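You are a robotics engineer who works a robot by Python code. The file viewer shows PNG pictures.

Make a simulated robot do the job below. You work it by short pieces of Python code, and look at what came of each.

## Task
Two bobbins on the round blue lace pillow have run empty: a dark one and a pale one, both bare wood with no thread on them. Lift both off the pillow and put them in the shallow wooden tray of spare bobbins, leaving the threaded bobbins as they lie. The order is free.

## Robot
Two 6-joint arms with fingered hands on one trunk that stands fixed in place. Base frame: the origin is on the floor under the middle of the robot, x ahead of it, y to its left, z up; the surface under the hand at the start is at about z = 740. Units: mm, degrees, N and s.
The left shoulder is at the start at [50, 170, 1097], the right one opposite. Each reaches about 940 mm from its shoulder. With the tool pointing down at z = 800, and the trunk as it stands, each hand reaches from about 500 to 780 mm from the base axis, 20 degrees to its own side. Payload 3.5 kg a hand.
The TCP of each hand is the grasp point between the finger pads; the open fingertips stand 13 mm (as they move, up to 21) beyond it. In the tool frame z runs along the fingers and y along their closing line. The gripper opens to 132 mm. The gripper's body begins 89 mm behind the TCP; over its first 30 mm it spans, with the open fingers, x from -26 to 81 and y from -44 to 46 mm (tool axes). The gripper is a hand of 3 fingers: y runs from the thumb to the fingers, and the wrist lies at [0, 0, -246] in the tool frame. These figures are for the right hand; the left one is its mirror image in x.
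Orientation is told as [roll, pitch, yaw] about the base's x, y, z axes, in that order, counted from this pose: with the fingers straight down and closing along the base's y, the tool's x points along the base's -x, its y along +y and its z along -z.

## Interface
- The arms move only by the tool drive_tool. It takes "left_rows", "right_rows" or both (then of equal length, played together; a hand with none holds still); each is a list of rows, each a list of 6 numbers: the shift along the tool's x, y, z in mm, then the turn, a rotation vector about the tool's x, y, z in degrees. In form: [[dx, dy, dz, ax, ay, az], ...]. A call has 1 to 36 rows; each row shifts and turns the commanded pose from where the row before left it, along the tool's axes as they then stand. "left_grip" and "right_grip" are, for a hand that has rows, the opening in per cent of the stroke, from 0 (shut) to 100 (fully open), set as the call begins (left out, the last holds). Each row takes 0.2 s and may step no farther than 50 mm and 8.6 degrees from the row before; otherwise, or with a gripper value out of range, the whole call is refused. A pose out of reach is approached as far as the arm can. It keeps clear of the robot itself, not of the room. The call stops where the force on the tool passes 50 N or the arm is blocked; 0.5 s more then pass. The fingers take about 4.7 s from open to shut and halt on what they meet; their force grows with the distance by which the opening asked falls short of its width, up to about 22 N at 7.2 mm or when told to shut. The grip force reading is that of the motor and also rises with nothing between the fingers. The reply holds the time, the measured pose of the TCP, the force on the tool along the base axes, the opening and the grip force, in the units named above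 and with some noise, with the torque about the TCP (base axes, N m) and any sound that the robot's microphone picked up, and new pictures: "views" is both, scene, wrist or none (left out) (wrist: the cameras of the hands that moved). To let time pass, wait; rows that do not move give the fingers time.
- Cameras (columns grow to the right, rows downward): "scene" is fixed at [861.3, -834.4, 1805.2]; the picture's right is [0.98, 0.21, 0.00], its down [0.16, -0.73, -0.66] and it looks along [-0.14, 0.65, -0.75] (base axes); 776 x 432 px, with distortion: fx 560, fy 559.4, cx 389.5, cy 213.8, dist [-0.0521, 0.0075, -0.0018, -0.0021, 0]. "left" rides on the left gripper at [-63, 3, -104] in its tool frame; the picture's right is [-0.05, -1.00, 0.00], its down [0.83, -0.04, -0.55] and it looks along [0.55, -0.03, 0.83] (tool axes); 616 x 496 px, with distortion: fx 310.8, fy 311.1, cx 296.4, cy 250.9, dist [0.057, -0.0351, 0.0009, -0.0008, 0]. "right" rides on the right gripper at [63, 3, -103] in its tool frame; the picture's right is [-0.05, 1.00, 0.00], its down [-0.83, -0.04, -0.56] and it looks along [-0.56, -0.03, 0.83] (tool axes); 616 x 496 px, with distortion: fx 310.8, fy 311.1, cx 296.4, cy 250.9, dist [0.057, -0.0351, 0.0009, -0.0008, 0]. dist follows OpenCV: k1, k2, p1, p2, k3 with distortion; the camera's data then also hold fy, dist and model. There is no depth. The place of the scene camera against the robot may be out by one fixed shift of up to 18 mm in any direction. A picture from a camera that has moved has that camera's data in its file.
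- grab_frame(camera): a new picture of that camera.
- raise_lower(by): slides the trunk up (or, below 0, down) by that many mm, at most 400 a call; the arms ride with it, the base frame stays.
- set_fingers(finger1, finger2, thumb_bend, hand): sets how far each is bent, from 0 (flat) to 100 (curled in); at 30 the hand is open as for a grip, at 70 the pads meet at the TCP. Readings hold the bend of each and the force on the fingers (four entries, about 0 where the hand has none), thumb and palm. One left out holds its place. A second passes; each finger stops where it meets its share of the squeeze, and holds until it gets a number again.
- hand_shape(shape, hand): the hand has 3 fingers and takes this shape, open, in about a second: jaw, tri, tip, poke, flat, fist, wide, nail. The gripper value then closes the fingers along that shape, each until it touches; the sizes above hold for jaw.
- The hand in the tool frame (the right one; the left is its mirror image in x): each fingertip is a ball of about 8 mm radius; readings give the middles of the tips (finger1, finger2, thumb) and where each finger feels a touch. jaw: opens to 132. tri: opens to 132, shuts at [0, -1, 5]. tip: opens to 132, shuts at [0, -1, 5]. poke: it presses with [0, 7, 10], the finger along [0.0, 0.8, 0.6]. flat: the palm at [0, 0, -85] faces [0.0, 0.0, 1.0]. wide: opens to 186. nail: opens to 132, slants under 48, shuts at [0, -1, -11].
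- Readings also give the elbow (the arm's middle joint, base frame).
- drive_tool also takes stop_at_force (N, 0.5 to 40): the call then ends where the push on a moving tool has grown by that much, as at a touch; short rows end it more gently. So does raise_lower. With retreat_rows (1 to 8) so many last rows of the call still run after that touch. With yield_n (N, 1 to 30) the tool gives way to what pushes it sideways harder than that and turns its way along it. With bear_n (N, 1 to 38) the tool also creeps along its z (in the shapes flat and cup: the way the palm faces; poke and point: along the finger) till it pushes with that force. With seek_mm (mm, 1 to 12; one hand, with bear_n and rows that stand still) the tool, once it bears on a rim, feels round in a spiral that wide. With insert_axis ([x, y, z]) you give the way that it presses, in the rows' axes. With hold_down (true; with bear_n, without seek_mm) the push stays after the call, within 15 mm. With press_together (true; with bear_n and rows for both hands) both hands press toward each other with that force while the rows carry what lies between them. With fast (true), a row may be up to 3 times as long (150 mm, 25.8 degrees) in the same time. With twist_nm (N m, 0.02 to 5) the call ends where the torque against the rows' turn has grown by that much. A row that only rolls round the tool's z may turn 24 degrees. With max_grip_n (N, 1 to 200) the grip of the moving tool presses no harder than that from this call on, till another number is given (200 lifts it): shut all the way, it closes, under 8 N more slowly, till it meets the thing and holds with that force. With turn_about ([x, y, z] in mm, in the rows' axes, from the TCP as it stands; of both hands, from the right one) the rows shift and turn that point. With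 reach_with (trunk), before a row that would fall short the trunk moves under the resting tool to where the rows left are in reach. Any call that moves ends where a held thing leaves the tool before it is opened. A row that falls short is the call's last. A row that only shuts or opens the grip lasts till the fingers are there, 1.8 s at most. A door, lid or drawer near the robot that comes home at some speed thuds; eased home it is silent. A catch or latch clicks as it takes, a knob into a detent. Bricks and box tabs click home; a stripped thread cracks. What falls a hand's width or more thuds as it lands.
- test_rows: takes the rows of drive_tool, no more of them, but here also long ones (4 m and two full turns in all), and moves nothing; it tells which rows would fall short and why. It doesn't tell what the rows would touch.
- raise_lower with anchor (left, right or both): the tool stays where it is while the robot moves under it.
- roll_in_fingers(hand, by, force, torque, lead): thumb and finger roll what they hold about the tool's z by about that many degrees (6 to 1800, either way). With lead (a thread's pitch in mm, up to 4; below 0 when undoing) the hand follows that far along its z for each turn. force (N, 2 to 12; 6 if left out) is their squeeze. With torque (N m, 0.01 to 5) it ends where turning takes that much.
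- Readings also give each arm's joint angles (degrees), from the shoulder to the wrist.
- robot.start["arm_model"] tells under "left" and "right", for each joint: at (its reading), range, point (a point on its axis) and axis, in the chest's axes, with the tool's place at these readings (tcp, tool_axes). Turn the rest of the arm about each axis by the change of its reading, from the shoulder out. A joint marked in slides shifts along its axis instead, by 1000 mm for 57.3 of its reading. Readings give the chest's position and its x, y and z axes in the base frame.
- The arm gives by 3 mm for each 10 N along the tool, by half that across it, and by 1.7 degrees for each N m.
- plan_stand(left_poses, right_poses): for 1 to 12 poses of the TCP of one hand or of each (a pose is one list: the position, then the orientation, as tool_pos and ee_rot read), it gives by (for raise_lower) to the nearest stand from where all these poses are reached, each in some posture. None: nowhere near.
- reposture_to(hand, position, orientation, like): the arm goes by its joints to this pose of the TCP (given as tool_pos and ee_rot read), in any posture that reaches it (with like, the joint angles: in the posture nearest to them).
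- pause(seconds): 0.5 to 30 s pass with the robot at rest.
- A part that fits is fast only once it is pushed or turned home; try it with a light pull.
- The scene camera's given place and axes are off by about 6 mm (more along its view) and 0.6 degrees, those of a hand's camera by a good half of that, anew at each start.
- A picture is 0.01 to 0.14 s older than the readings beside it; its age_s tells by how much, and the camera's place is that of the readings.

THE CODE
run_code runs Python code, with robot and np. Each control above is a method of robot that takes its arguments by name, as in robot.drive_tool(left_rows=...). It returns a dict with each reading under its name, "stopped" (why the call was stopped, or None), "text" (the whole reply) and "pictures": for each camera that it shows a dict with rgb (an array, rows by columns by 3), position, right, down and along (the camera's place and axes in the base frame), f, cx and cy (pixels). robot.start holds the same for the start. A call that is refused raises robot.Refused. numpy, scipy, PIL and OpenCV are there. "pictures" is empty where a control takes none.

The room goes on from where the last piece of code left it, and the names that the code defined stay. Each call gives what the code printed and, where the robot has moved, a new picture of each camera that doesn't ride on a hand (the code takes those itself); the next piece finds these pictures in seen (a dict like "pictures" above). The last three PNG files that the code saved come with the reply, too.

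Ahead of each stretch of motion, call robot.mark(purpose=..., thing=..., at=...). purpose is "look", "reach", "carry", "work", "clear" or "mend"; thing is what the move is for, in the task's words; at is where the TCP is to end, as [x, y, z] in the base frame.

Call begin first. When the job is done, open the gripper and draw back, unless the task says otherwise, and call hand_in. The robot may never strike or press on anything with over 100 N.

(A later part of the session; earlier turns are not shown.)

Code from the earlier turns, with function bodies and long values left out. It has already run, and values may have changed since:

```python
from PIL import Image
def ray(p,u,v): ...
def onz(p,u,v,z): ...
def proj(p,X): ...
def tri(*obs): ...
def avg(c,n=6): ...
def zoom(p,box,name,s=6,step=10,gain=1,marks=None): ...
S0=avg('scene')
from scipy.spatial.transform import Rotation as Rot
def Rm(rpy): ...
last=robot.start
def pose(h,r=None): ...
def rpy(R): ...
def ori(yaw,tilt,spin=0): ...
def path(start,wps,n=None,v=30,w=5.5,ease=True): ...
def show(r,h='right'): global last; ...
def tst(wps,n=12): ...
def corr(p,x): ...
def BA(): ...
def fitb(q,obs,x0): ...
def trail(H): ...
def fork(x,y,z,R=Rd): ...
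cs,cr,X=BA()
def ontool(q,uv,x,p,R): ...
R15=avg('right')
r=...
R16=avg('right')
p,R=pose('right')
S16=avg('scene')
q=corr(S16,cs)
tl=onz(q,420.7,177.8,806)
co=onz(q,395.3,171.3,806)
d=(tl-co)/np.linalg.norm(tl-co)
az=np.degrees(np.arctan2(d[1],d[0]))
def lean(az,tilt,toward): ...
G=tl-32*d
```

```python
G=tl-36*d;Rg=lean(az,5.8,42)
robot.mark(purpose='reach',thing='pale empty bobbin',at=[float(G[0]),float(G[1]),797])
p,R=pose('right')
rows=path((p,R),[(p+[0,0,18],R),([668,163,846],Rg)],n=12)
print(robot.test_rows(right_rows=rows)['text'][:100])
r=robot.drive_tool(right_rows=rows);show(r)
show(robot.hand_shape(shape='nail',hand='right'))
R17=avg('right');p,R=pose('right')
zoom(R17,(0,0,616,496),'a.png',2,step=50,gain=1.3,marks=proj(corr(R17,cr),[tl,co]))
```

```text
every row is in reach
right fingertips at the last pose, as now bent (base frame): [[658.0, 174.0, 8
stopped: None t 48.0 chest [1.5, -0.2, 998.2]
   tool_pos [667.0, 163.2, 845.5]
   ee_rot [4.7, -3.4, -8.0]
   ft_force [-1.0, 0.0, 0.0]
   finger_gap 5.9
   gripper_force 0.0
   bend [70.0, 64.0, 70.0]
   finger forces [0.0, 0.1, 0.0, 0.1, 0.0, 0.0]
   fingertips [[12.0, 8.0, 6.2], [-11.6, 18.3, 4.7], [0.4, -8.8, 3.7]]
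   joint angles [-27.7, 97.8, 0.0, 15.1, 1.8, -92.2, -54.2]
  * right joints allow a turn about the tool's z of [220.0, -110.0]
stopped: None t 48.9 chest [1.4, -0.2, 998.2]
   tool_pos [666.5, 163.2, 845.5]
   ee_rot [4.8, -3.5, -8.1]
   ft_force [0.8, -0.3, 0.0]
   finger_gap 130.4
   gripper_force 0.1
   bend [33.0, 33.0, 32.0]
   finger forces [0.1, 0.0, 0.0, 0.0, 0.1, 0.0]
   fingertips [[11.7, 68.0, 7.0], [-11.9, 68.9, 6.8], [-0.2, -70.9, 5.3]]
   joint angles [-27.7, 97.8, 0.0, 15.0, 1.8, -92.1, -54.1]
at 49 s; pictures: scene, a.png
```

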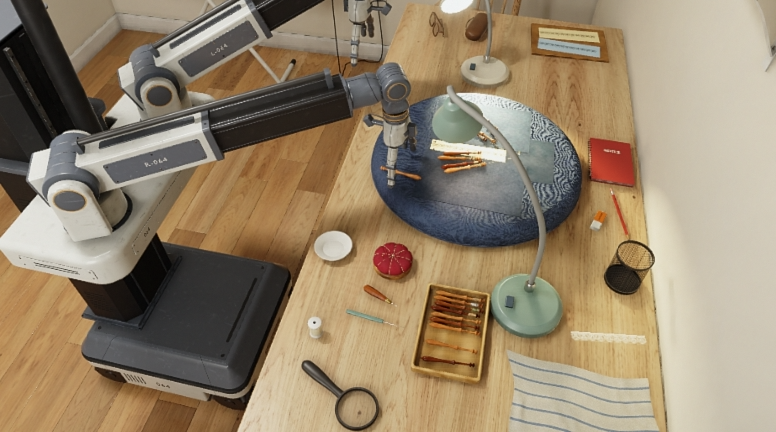

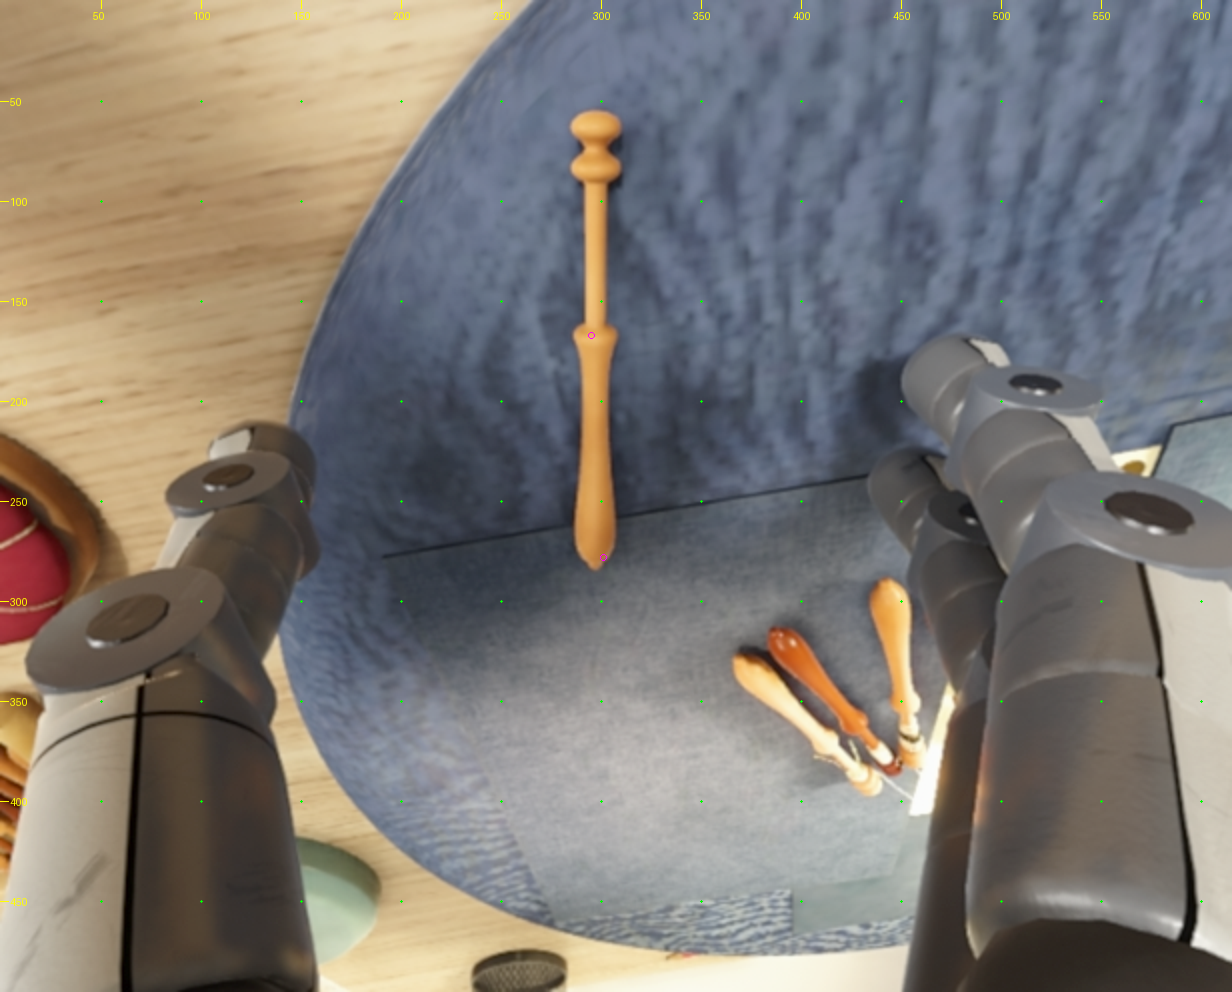

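```python
q=corr(R17,cr)
hd=onz(q,297.5,56,806);tl=onz(q,297.5,283.5,806);d=(tl-hd)/np.linalg.norm(tl-hd);az=np.degrees(np.arctan2(d[1],d[0]))
print(hd,tl,np.linalg.norm(tl-hd),az)
G=(hd+tl)/2+19*d;Rg=lean(az,5.8,42);T=G+7*Rg[:,2];print(G,T,np.linalg.norm(np.r_[T[:2],797]-246*Rg[:,2]-[51,-168,997]))
rows=path(pose('right'),[(T-30*Rg[:,2],Rg)],n=14,ease=False)+[[0,0,4.5,0,0,0]]*4
print(robot.test_rows(right_rows=rows+[[0,0,8,0,0,0]]*2)['text'][:200])
r=robot.drive_tool(right_rows=rows,right_grip=17);show(r)
R18=avg('right');p,R=pose('right')
zoom(R18,(130,60,480,400),'a.png',3,step=20,gain=1.5)
```

```text
[615.02 175.47 806.  ] [726.31 154.9  806.  ] 113.18001602881779 -10.471537459740677
[689.35 161.73 806.  ] [689.87 162.2  799.04] 696.5767083976631
every row is in reach
right fingertips at the last pose, as now bent (base frame): [[692.0, 232.0, 792.0], [716.0, 229.0, 793.0], [679.0, 93.0, 783.0]]
stopped: None t 53.2 chest [1.4, -0.2, 998.2]
   tool_pos [688.3, 160.5, 809.7]
   ee_rot [4.5, -3.7, -10.6]
   ft_force [1.0, 0.7, -0.4]
   finger_gap 21.6
   gripper_force 0.0
   bend [69.0, 69.0, 53.0]
   finger forces [0.0, 0.1, 0.1, 0.1, 0.0, 0.1]
   fingertips [[12.6, 19.8, -11.0], [-12.3, 19.0, -10.6], [0.3, -20.5, -11.7]]
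   joint angles [-26.9, 94.7, 0.0, 15.8, 1.4, -88.9, -52.6]
  * right joints allow a turn about the tool's z of [220.0, -120.0]
at 53 s; pictures: scene, a.png
```

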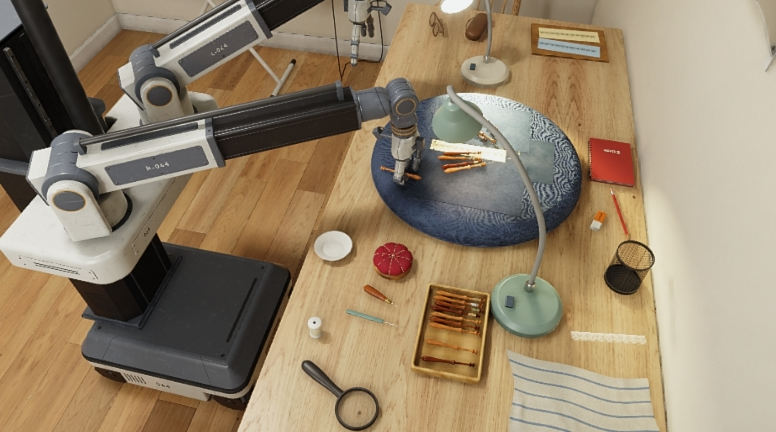

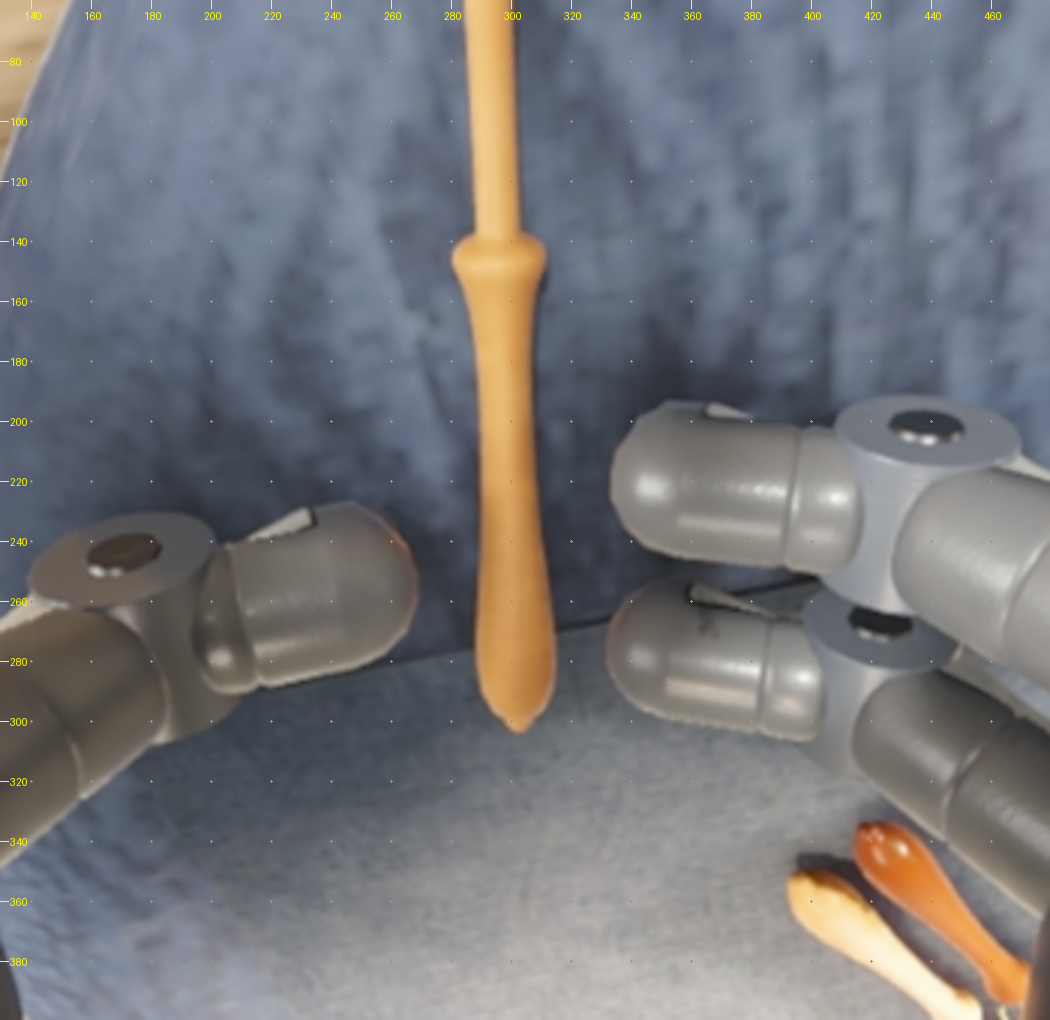

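```python
r=robot.drive_tool(right_rows=[[0,0,2,0,0,0]]*9,stop_at_force=2.5);show(r)
if r['stopped']:
    r=robot.drive_tool(right_rows=[[0]*6]*4,right_grip=0,max_grip_n=5,bear_n=3);show(r)
R19=avg('right');p,R=pose('right')
zoom(R19,(130,60,480,400),'a.png',3,step=20,gain=1.5)
```

```text
stopped: stopped in row 8 (right hand): the force on the tool changed by as much as was asked; the commanded pose now lies on the row's line, as far along as the tool got t 55.2 chest [1.3, -0.2, 998.2]
   tool_pos [689.8, 162.4, 799.1]
   ee_rot [4.5, -3.7, -10.6]
   ft_force [0.6, 0.2, 0.8]
   finger_gap 22.3
   gripper_force 0.1
   bend [69.0, 69.0, 52.0]
   finger forces [0.0, 0.1, 0.1, 0.0, 0.8, 0.1]
   fingertips [[12.6, 19.8, -11.0], [-12.3, 19.0, -10.6], [0.3, -20.5, -11.7]]
   joint angles [-26.9, 93.9, 0.0, 15.8, 1.4, -88.1, -52.5]
  * right_touch [None, None, [1.3, -21.2, -3.3]]
  * right joints allow a turn about the tool's z of [220.0, -120.0]
  * stopped in row 8 (right hand) the force on the tool changed by as much as was asked; the commanded pose now lies on the row's line, as far along as the tool got
stopped: None t 57.9 chest [1.2, -0.2, 998.2]
   tool_pos [689.9, 160.6, 797.4]
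   ee_rot [4.5, -3.7, -10.6]
   ft_force [0.0, 0.5, 2.0]
   finger_gap 2.8
   gripper_force 4.8
   bend [75.0, 74.0, 89.0]
   finger forces [2.5, 2.3, 0.0, 0.0, 5.7, 0.0]
   fingertips [[12.0, 7.1, -11.3], [-11.8, 7.7, -11.2], [-0.6, -12.3, -12.6]]
   joint angles [-26.9, 93.7, 0.0, 15.8, 1.4, -87.9, -52.6]
  * left_mean force [0.0, -0.32, -0.18]
  * right_mean force [-0.28, -0.05, 1.84]
  * right_touch [[12.4, 0.8, -9.5], [-11.9, 2.1, -8.7], [-1.2, -7.1, -8.0]]
  * right joints allow a turn about the tool's z of [220.0, -120.0]
at 58 s; pictures: scene, a.png
```

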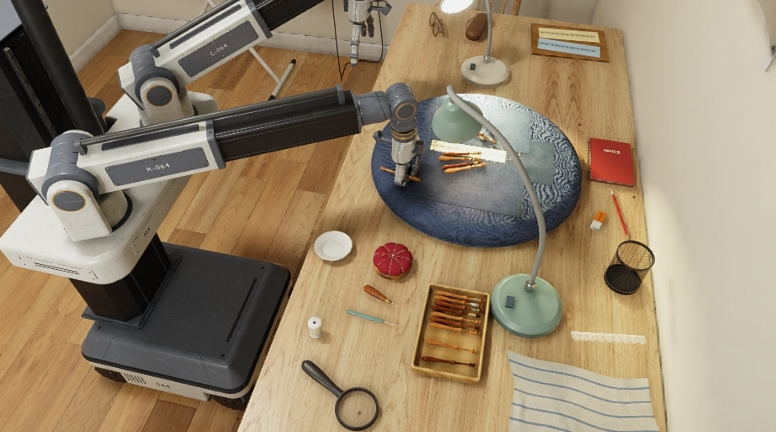

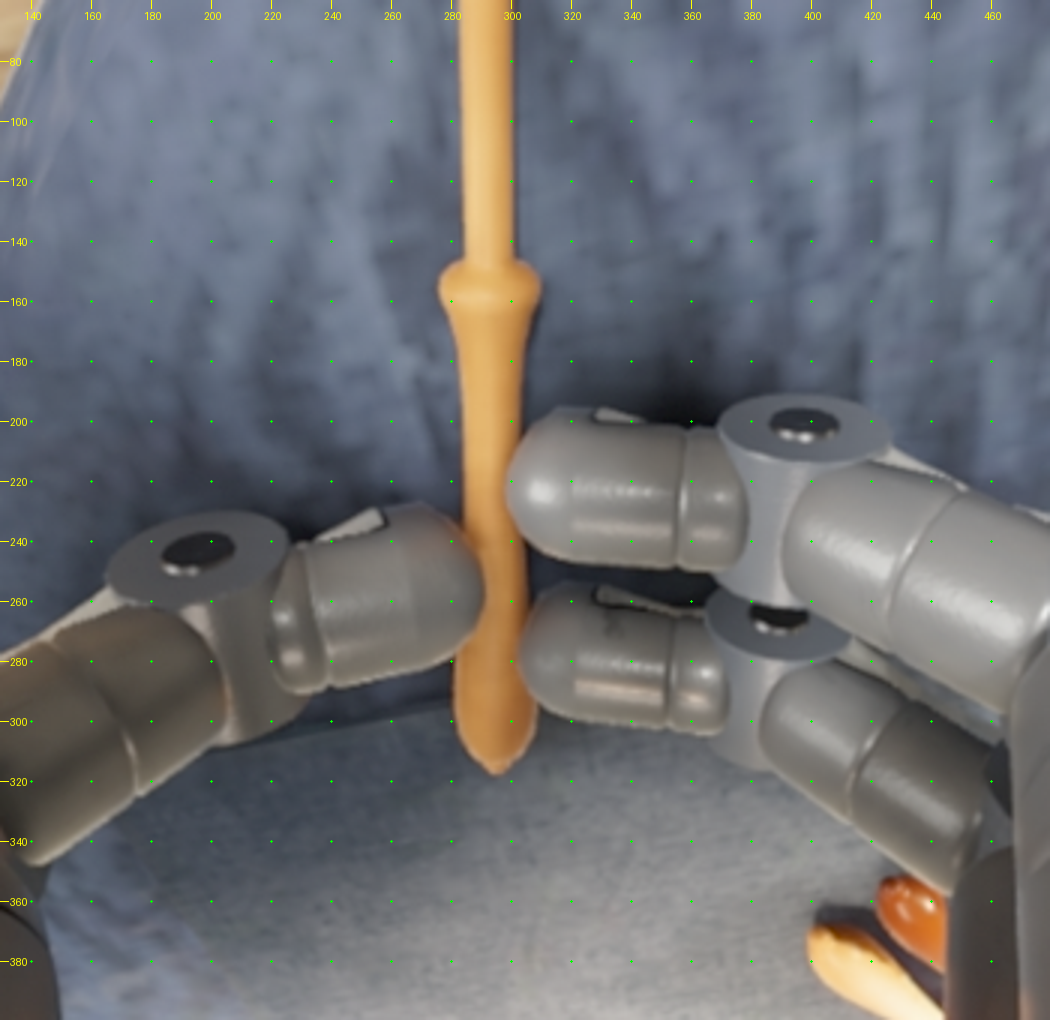

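```python
robot.mark(purpose='carry',thing='pale empty bobbin',at=[840,-235,760])
r=robot.drive_tool(right_rows=[[0.4,-0.2,-5,0,0,0]]+[[0.8,-0.5,-8,0,0,0]]*3);show(r)
R20=avg('right');p,R=pose('right')
zoom(R20,(130,0,480,400),'a.png',3,step=20,gain=1.5)
S20=avg('scene');zoom(S20,(350,130,450,210),'b.png',9,gain=1.3)
```

```text
stopped: None t 59.1 chest [1.4, -0.2, 998.2]
   tool_pos [684.2, 158.3, 824.4]
   ee_rot [4.5, -3.7, -10.6]
   ft_force [0.9, -0.4, -0.1]
   finger_gap 2.2
   gripper_force 4.6
   bend [75.0, 75.0, 89.0]
   finger forces [1.2, 2.2, 0.1, 0.1, 3.6, 0.0]
   fingertips [[11.8, 7.4, -11.1], [-12.8, 6.5, -11.4], [-0.4, -12.8, -12.1]]
   joint angles [-26.9, 96.0, 0.0, 15.6, 1.4, -90.2, -52.5]
  * right_touch [[13.1, 1.3, -6.5], [-15.0, 0.9, -5.7], [-3.7, -6.0, -5.9]]
  * right joints allow a turn about the tool's z of [220.0, -120.0]
at 59 s; pictures: scene, a.png, b.png
```

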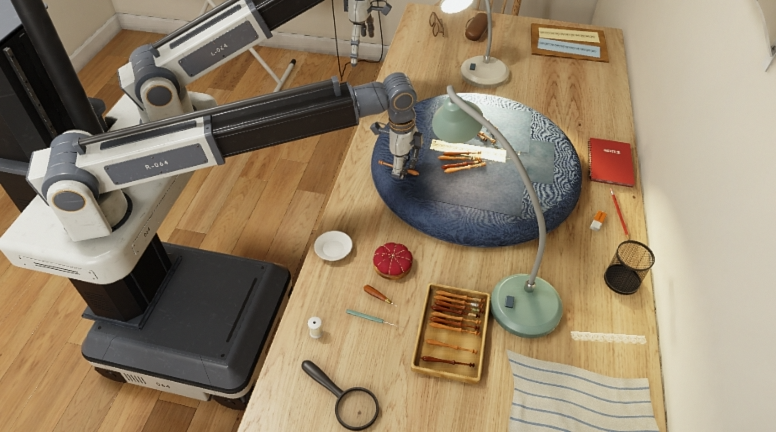

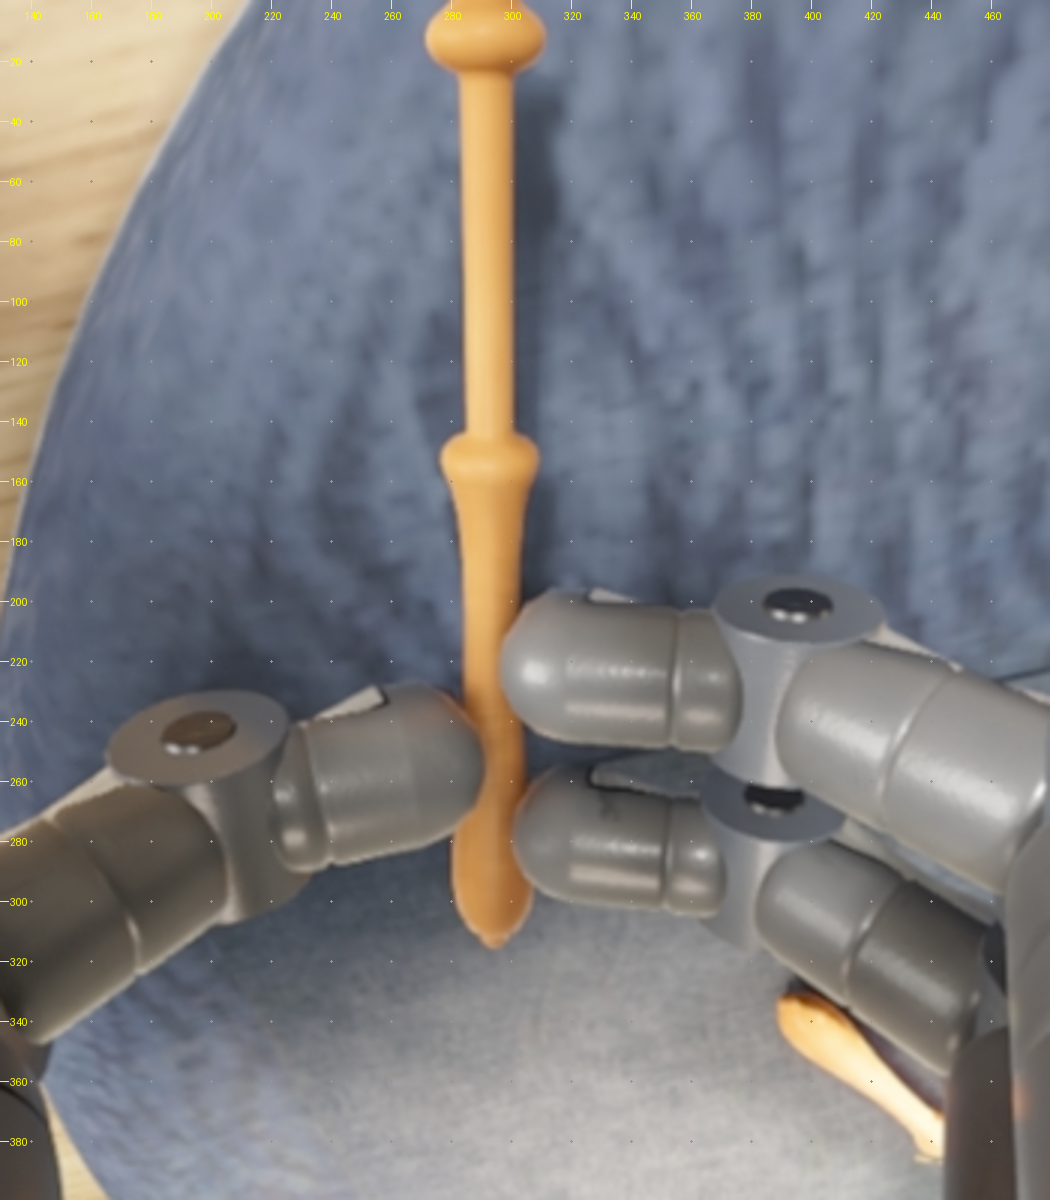

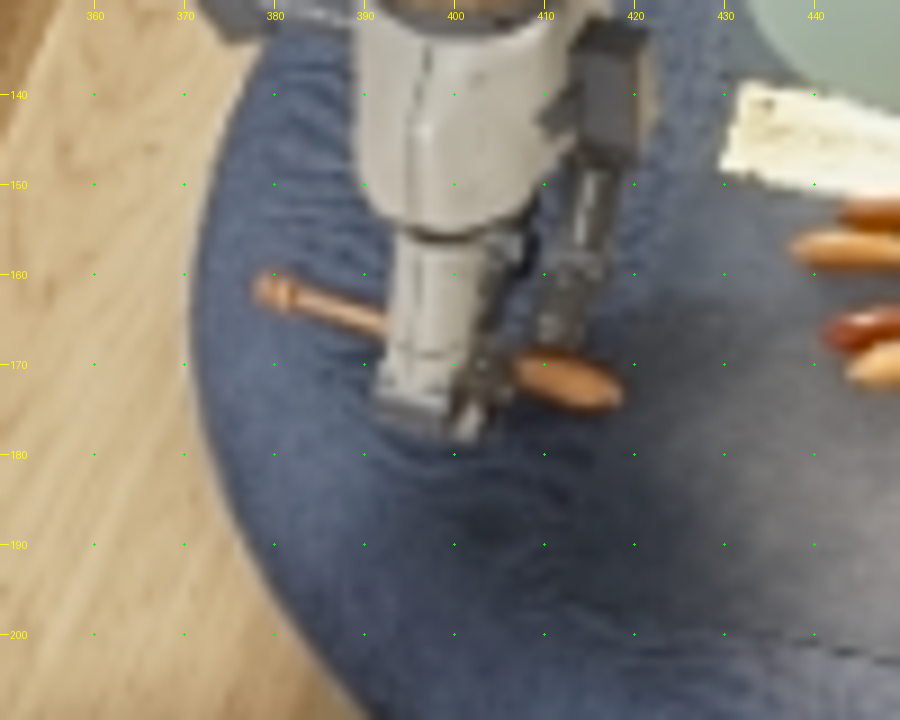

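```python
b0,bd,c=fitb(corr(R20,cr),[(0,(294.5,314.5)),(67,(293,153)),(102.5,(291.5,12))],np.r_[p+R@[-36,-3,-5],R[:,0]])
bt,bdt=(b0-p)@R,bd@R;print(bt,bdt,c)
Rp=ori(0,23.5,179);print('tail',np.array([839,-236.5,759.5])+Rp@bt,Rp@bdt)
wps=[([695,60,845],ori(0,7,55)),([755,-130,838],ori(0,15,128)),([836,-236.5,790],Rp)]
rows=path(pose('right'),wps,n=30)
print(np.abs(np.linalg.norm(np.array(rows)[:,3:],axis=1)).max())
t=robot.test_rows(right_rows=rows)['text'];print(t[:200])
if t.startswith('every'):
    r=robot.drive_tool(right_rows=rows);show(r)
    R21=avg('right');p,R=pose('right')
    zoom(R21,(0,0,616,496),'a.png',2,step=50,gain=1.3,marks=proj(corr(R21,cr),[X[k] for k in X if k[:4] in('tray','lone')]))
    print(p+R@bt,R@bdt)
```

```text
[-35.23  -4.75  -3.43] [1.   0.05 0.07] 1.892118906066736
tail [ 805.25 -232.37  748.56] [ 0.94 -0.03  0.33]
7.481092357936711
every row is in reach
right fingertips at the last pose, as now bent (base frame): [[842.0, -243.0, 806.0], [820.0, -244.0, 796.0], [831.0, -224.0, 802.0]]
stopped: None t 65.9 chest [1.5, -0.7, 998.2]
   tool_pos [835.4, -236.8, 790.3]
   ee_rot [0.4, 23.6, -179.1]
   ft_force [-0.2, 0.0, -0.6]
   finger_gap 0.7
   gripper_force 5.1
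   bend [75.0, 74.0, 88.0]
   finger forces [1.6, 2.7, 0.0, 0.0, 4.4, 0.1]
   fingertips [[11.8, 7.4, -11.1], [-12.1, 7.6, -10.2], [-0.2, -10.5, -12.3]]
   joint angles [5.6, 91.6, 0.0, 15.4, 2.5, -68.0, 83.0]
  * right_touch [[11.9, 1.8, -6.9], [-13.9, 2.4, -4.1], [-5.3, -5.9, -3.5]]
  * right joints allow a turn about the tool's z of [90.0, -250.0]
[ 801.68 -232.56  779.3 ] [ 0.94 -0.03  0.33]
at 66 s; pictures: scene, a.png
```

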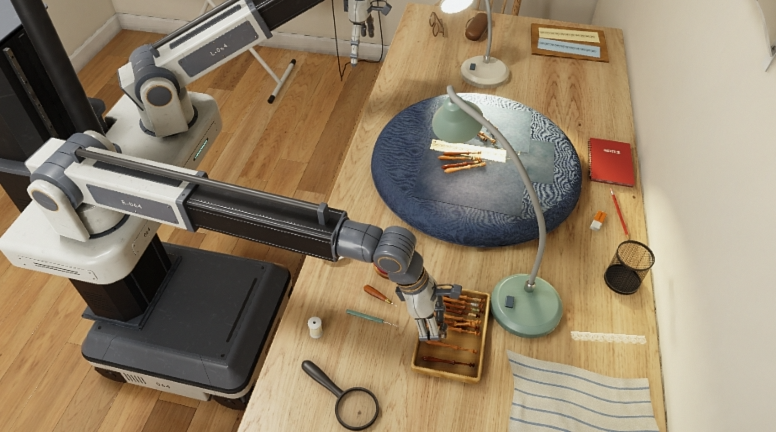

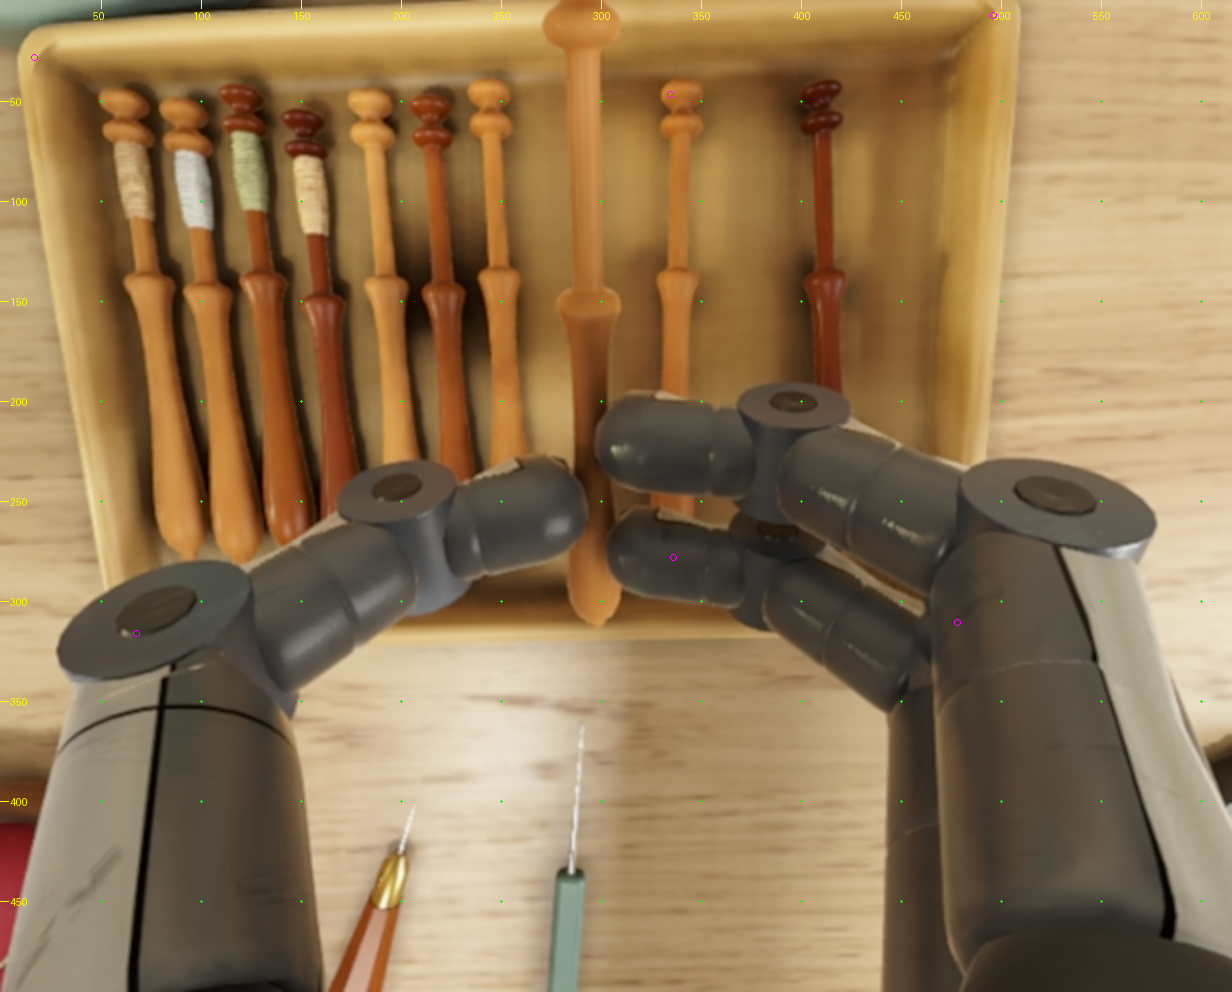

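```python
q=corr(R21,cr);print(onz(q,300,312,759),onz(q,249,138,750),onz(q,338,138,750),onz(q,340,36,745))
robot.mark(purpose='carry',thing='pale empty bobbin',at=[838,-237.5,760])
r=robot.drive_tool(right_rows=path((p,R),[([837.5,-237.3,776],R),([838,-237.5,760],R)],n=7),stop_at_force=3);show(r)
robot.mark(purpose='clear',thing='pale empty bobbin',at=[822,-237,810])
r=robot.drive_tool(right_rows=[[0]*6],right_grip=12);show(r)
R22=avg('right',2);zoom(R22,(0,0,616,496),'a.png',2,step=50,gain=1.3)
```

```text
[ 793.96 -234.88  759.  ] [ 877.93 -212.68  750.  ] [ 876.7  -254.86  750.  ] [ 921.71 -256.35  745.  ]
stopped: None t 67.9 chest [1.5, -0.7, 998.2]
   tool_pos [837.7, -237.6, 759.7]
   ee_rot [0.4, 23.5, -179.0]
   ft_force [-0.3, -0.7, -0.2]
   finger_gap 0.9
   gripper_force 5.5
   bend [75.0, 74.0, 88.0]
   finger forces [1.7, 3.0, 0.0, 0.0, 4.7, 0.0]
   fingertips [[11.8, 7.4, -11.1], [-12.1, 7.6, -10.2], [-0.2, -10.5, -12.3]]
   joint angles [5.6, 89.1, 0.0, 15.5, 2.5, -65.5, 82.9]
  * right_touch [[12.6, 1.2, -6.2], [-15.4, 2.0, -4.7], [-5.4, -5.4, -3.9]]
  * right joints allow a turn about the tool's z of [90.0, -250.0]
stopped: None t 69.0 chest [1.5, -0.7, 998.2]
   tool_pos [837.8, -237.6, 760.0]
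   ee_rot [0.4, 23.6, -179.0]
   ft_force [-0.2, -0.6, -0.5]
   finger_gap 14.6
   gripper_force 0.0
   bend [71.0, 71.0, 54.0]
   finger forces [0.1, 0.1, 0.1, 0.1, 0.0, 0.0]
   fingertips [[12.2, 15.9, -11.6], [-11.9, 16.4, -10.2], [0.7, -18.0, -12.6]]
   joint angles [5.6, 89.1, 0.0, 15.5, 2.5, -65.5, 82.9]
  * left_mean force [-0.11, 0.03, -0.15]
  * right_mean force [-0.06, 0.1, -0.17]
  * right joints allow a turn about the tool's z of [90.0, -250.0]
at 69 s; pictures: scene, a.png
```

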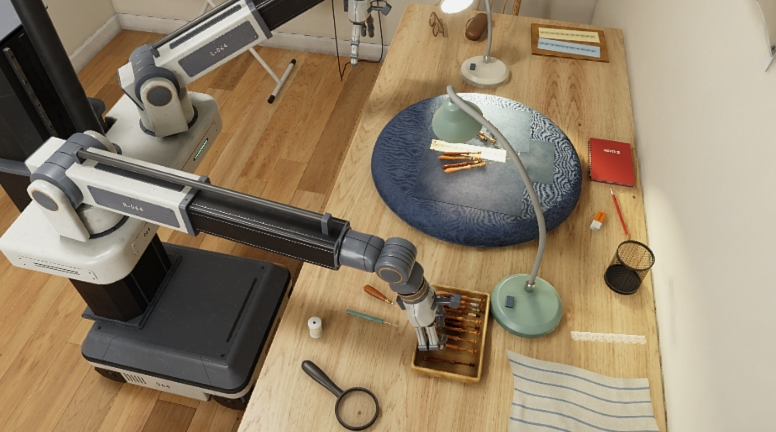

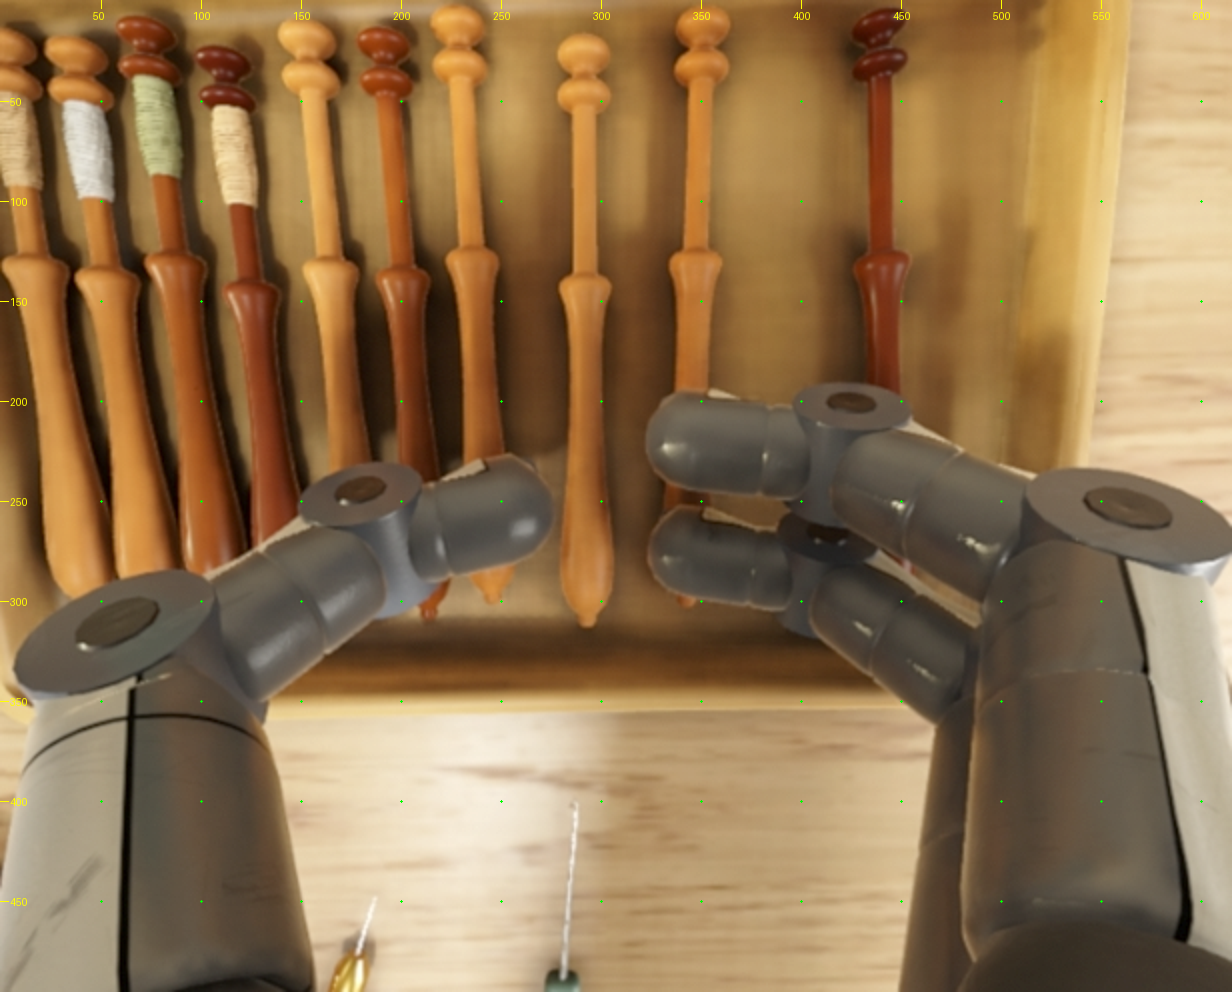

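```python
robot.mark(purpose='clear',thing='pale empty bobbin',at=[660,-237,900])
p,R=pose('right')
r=robot.drive_tool(right_rows=[[0,0,-10,0,0,0],[0,0,-15,0,0,0],[0,0,-20,0,0,0]]);show(r)
r=robot.drive_tool(right_rows=path(pose('right'),[([780,-237,850],R),([660,-237,900],ori(0,15,179))],n=10),right_grip=100,max_grip_n=200);show(r)
SE=avg('scene')
box=(290,80,660,410)
a=Image.fromarray(S0['rgb']).crop(box).resize((925,825),Image.BICUBIC);b=Image.fromarray(SE['rgb']).crop(box).resize((925,825),Image.BICUBIC)
im=Image.new('RGB',(1850,825));im.paste(a,(0,0));im.paste(b,(925,0));im.save('a.png')
```

```text
stopped: None t 70.1 chest [1.5, -0.7, 998.2]
   tool_pos [820.5, -237.1, 803.2]
   ee_rot [0.4, 23.6, -179.0]
   ft_force [0.4, 0.7, -0.3]
   finger_gap 14.7
   gripper_force 0.0
   bend [71.0, 71.0, 54.0]
   finger forces [0.1, 0.0, 0.0, 0.0, 0.0, 0.0]
   fingertips [[12.2, 15.9, -11.6], [-11.9, 16.4, -10.2], [0.7, -18.0, -12.6]]
   joint angles [5.7, 92.6, 0.0, 14.6, 2.5, -69.0, 82.9]
  * right joints allow a turn about the tool's z of [90.0, -250.0]
stopped: None t 72.4 chest [1.3, -0.7, 998.2]
   tool_pos [659.2, -237.5, 898.7]
   ee_rot [0.3, 15.1, -178.9]
   ft_force [0.6, 0.5, -0.3]
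   finger_gap 132.2
   gripper_force 0.1
   bend [30.0, 30.0, 30.0]
   finger forces [0.0, 0.1, 0.0, 0.0, 0.0, 0.1]
   fingertips [[12.4, 74.6, 5.1], [-11.5, 73.3, 6.5], [0.0, -74.7, 3.8]]
   joint angles [7.0, 104.2, 0.0, 8.3, 1.8, -89.2, 82.2]
  * right joints allow a turn about the tool's z of [90.0, -250.0]
at 72 s; pictures: scene, a.png
```

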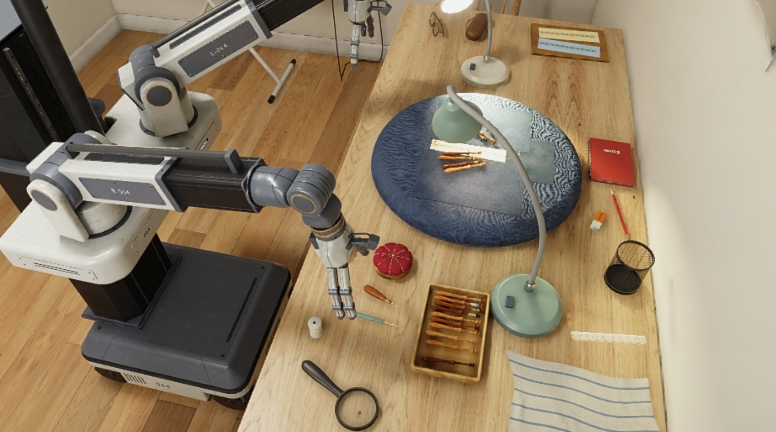

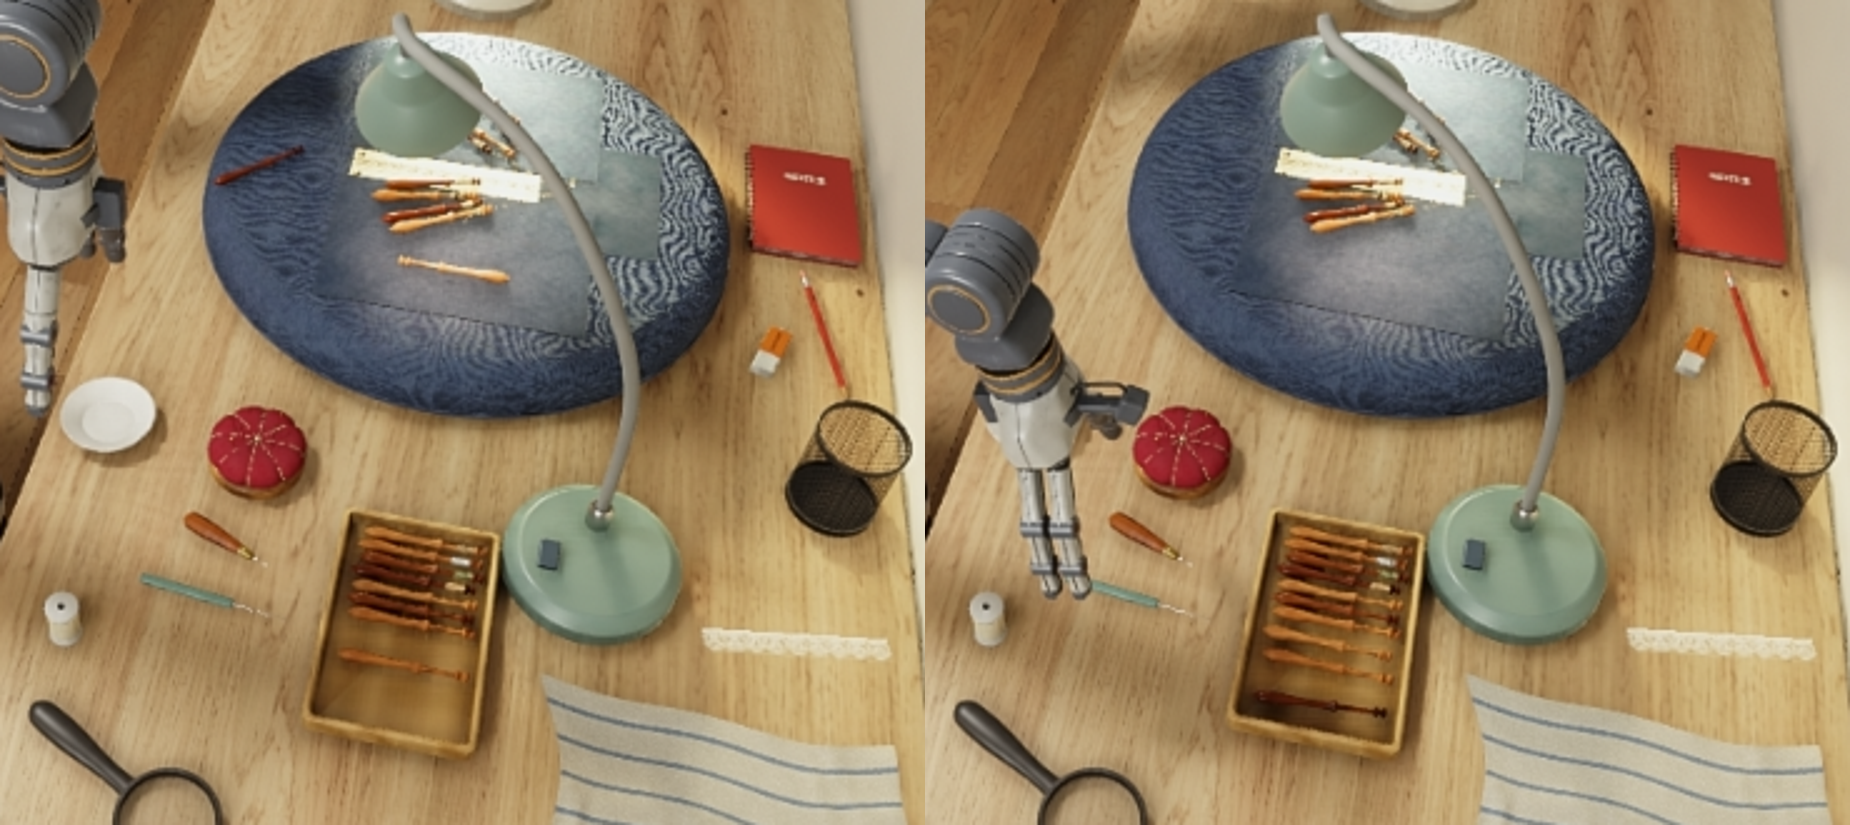

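Request:
hand_in()

```text
Handed in.
```

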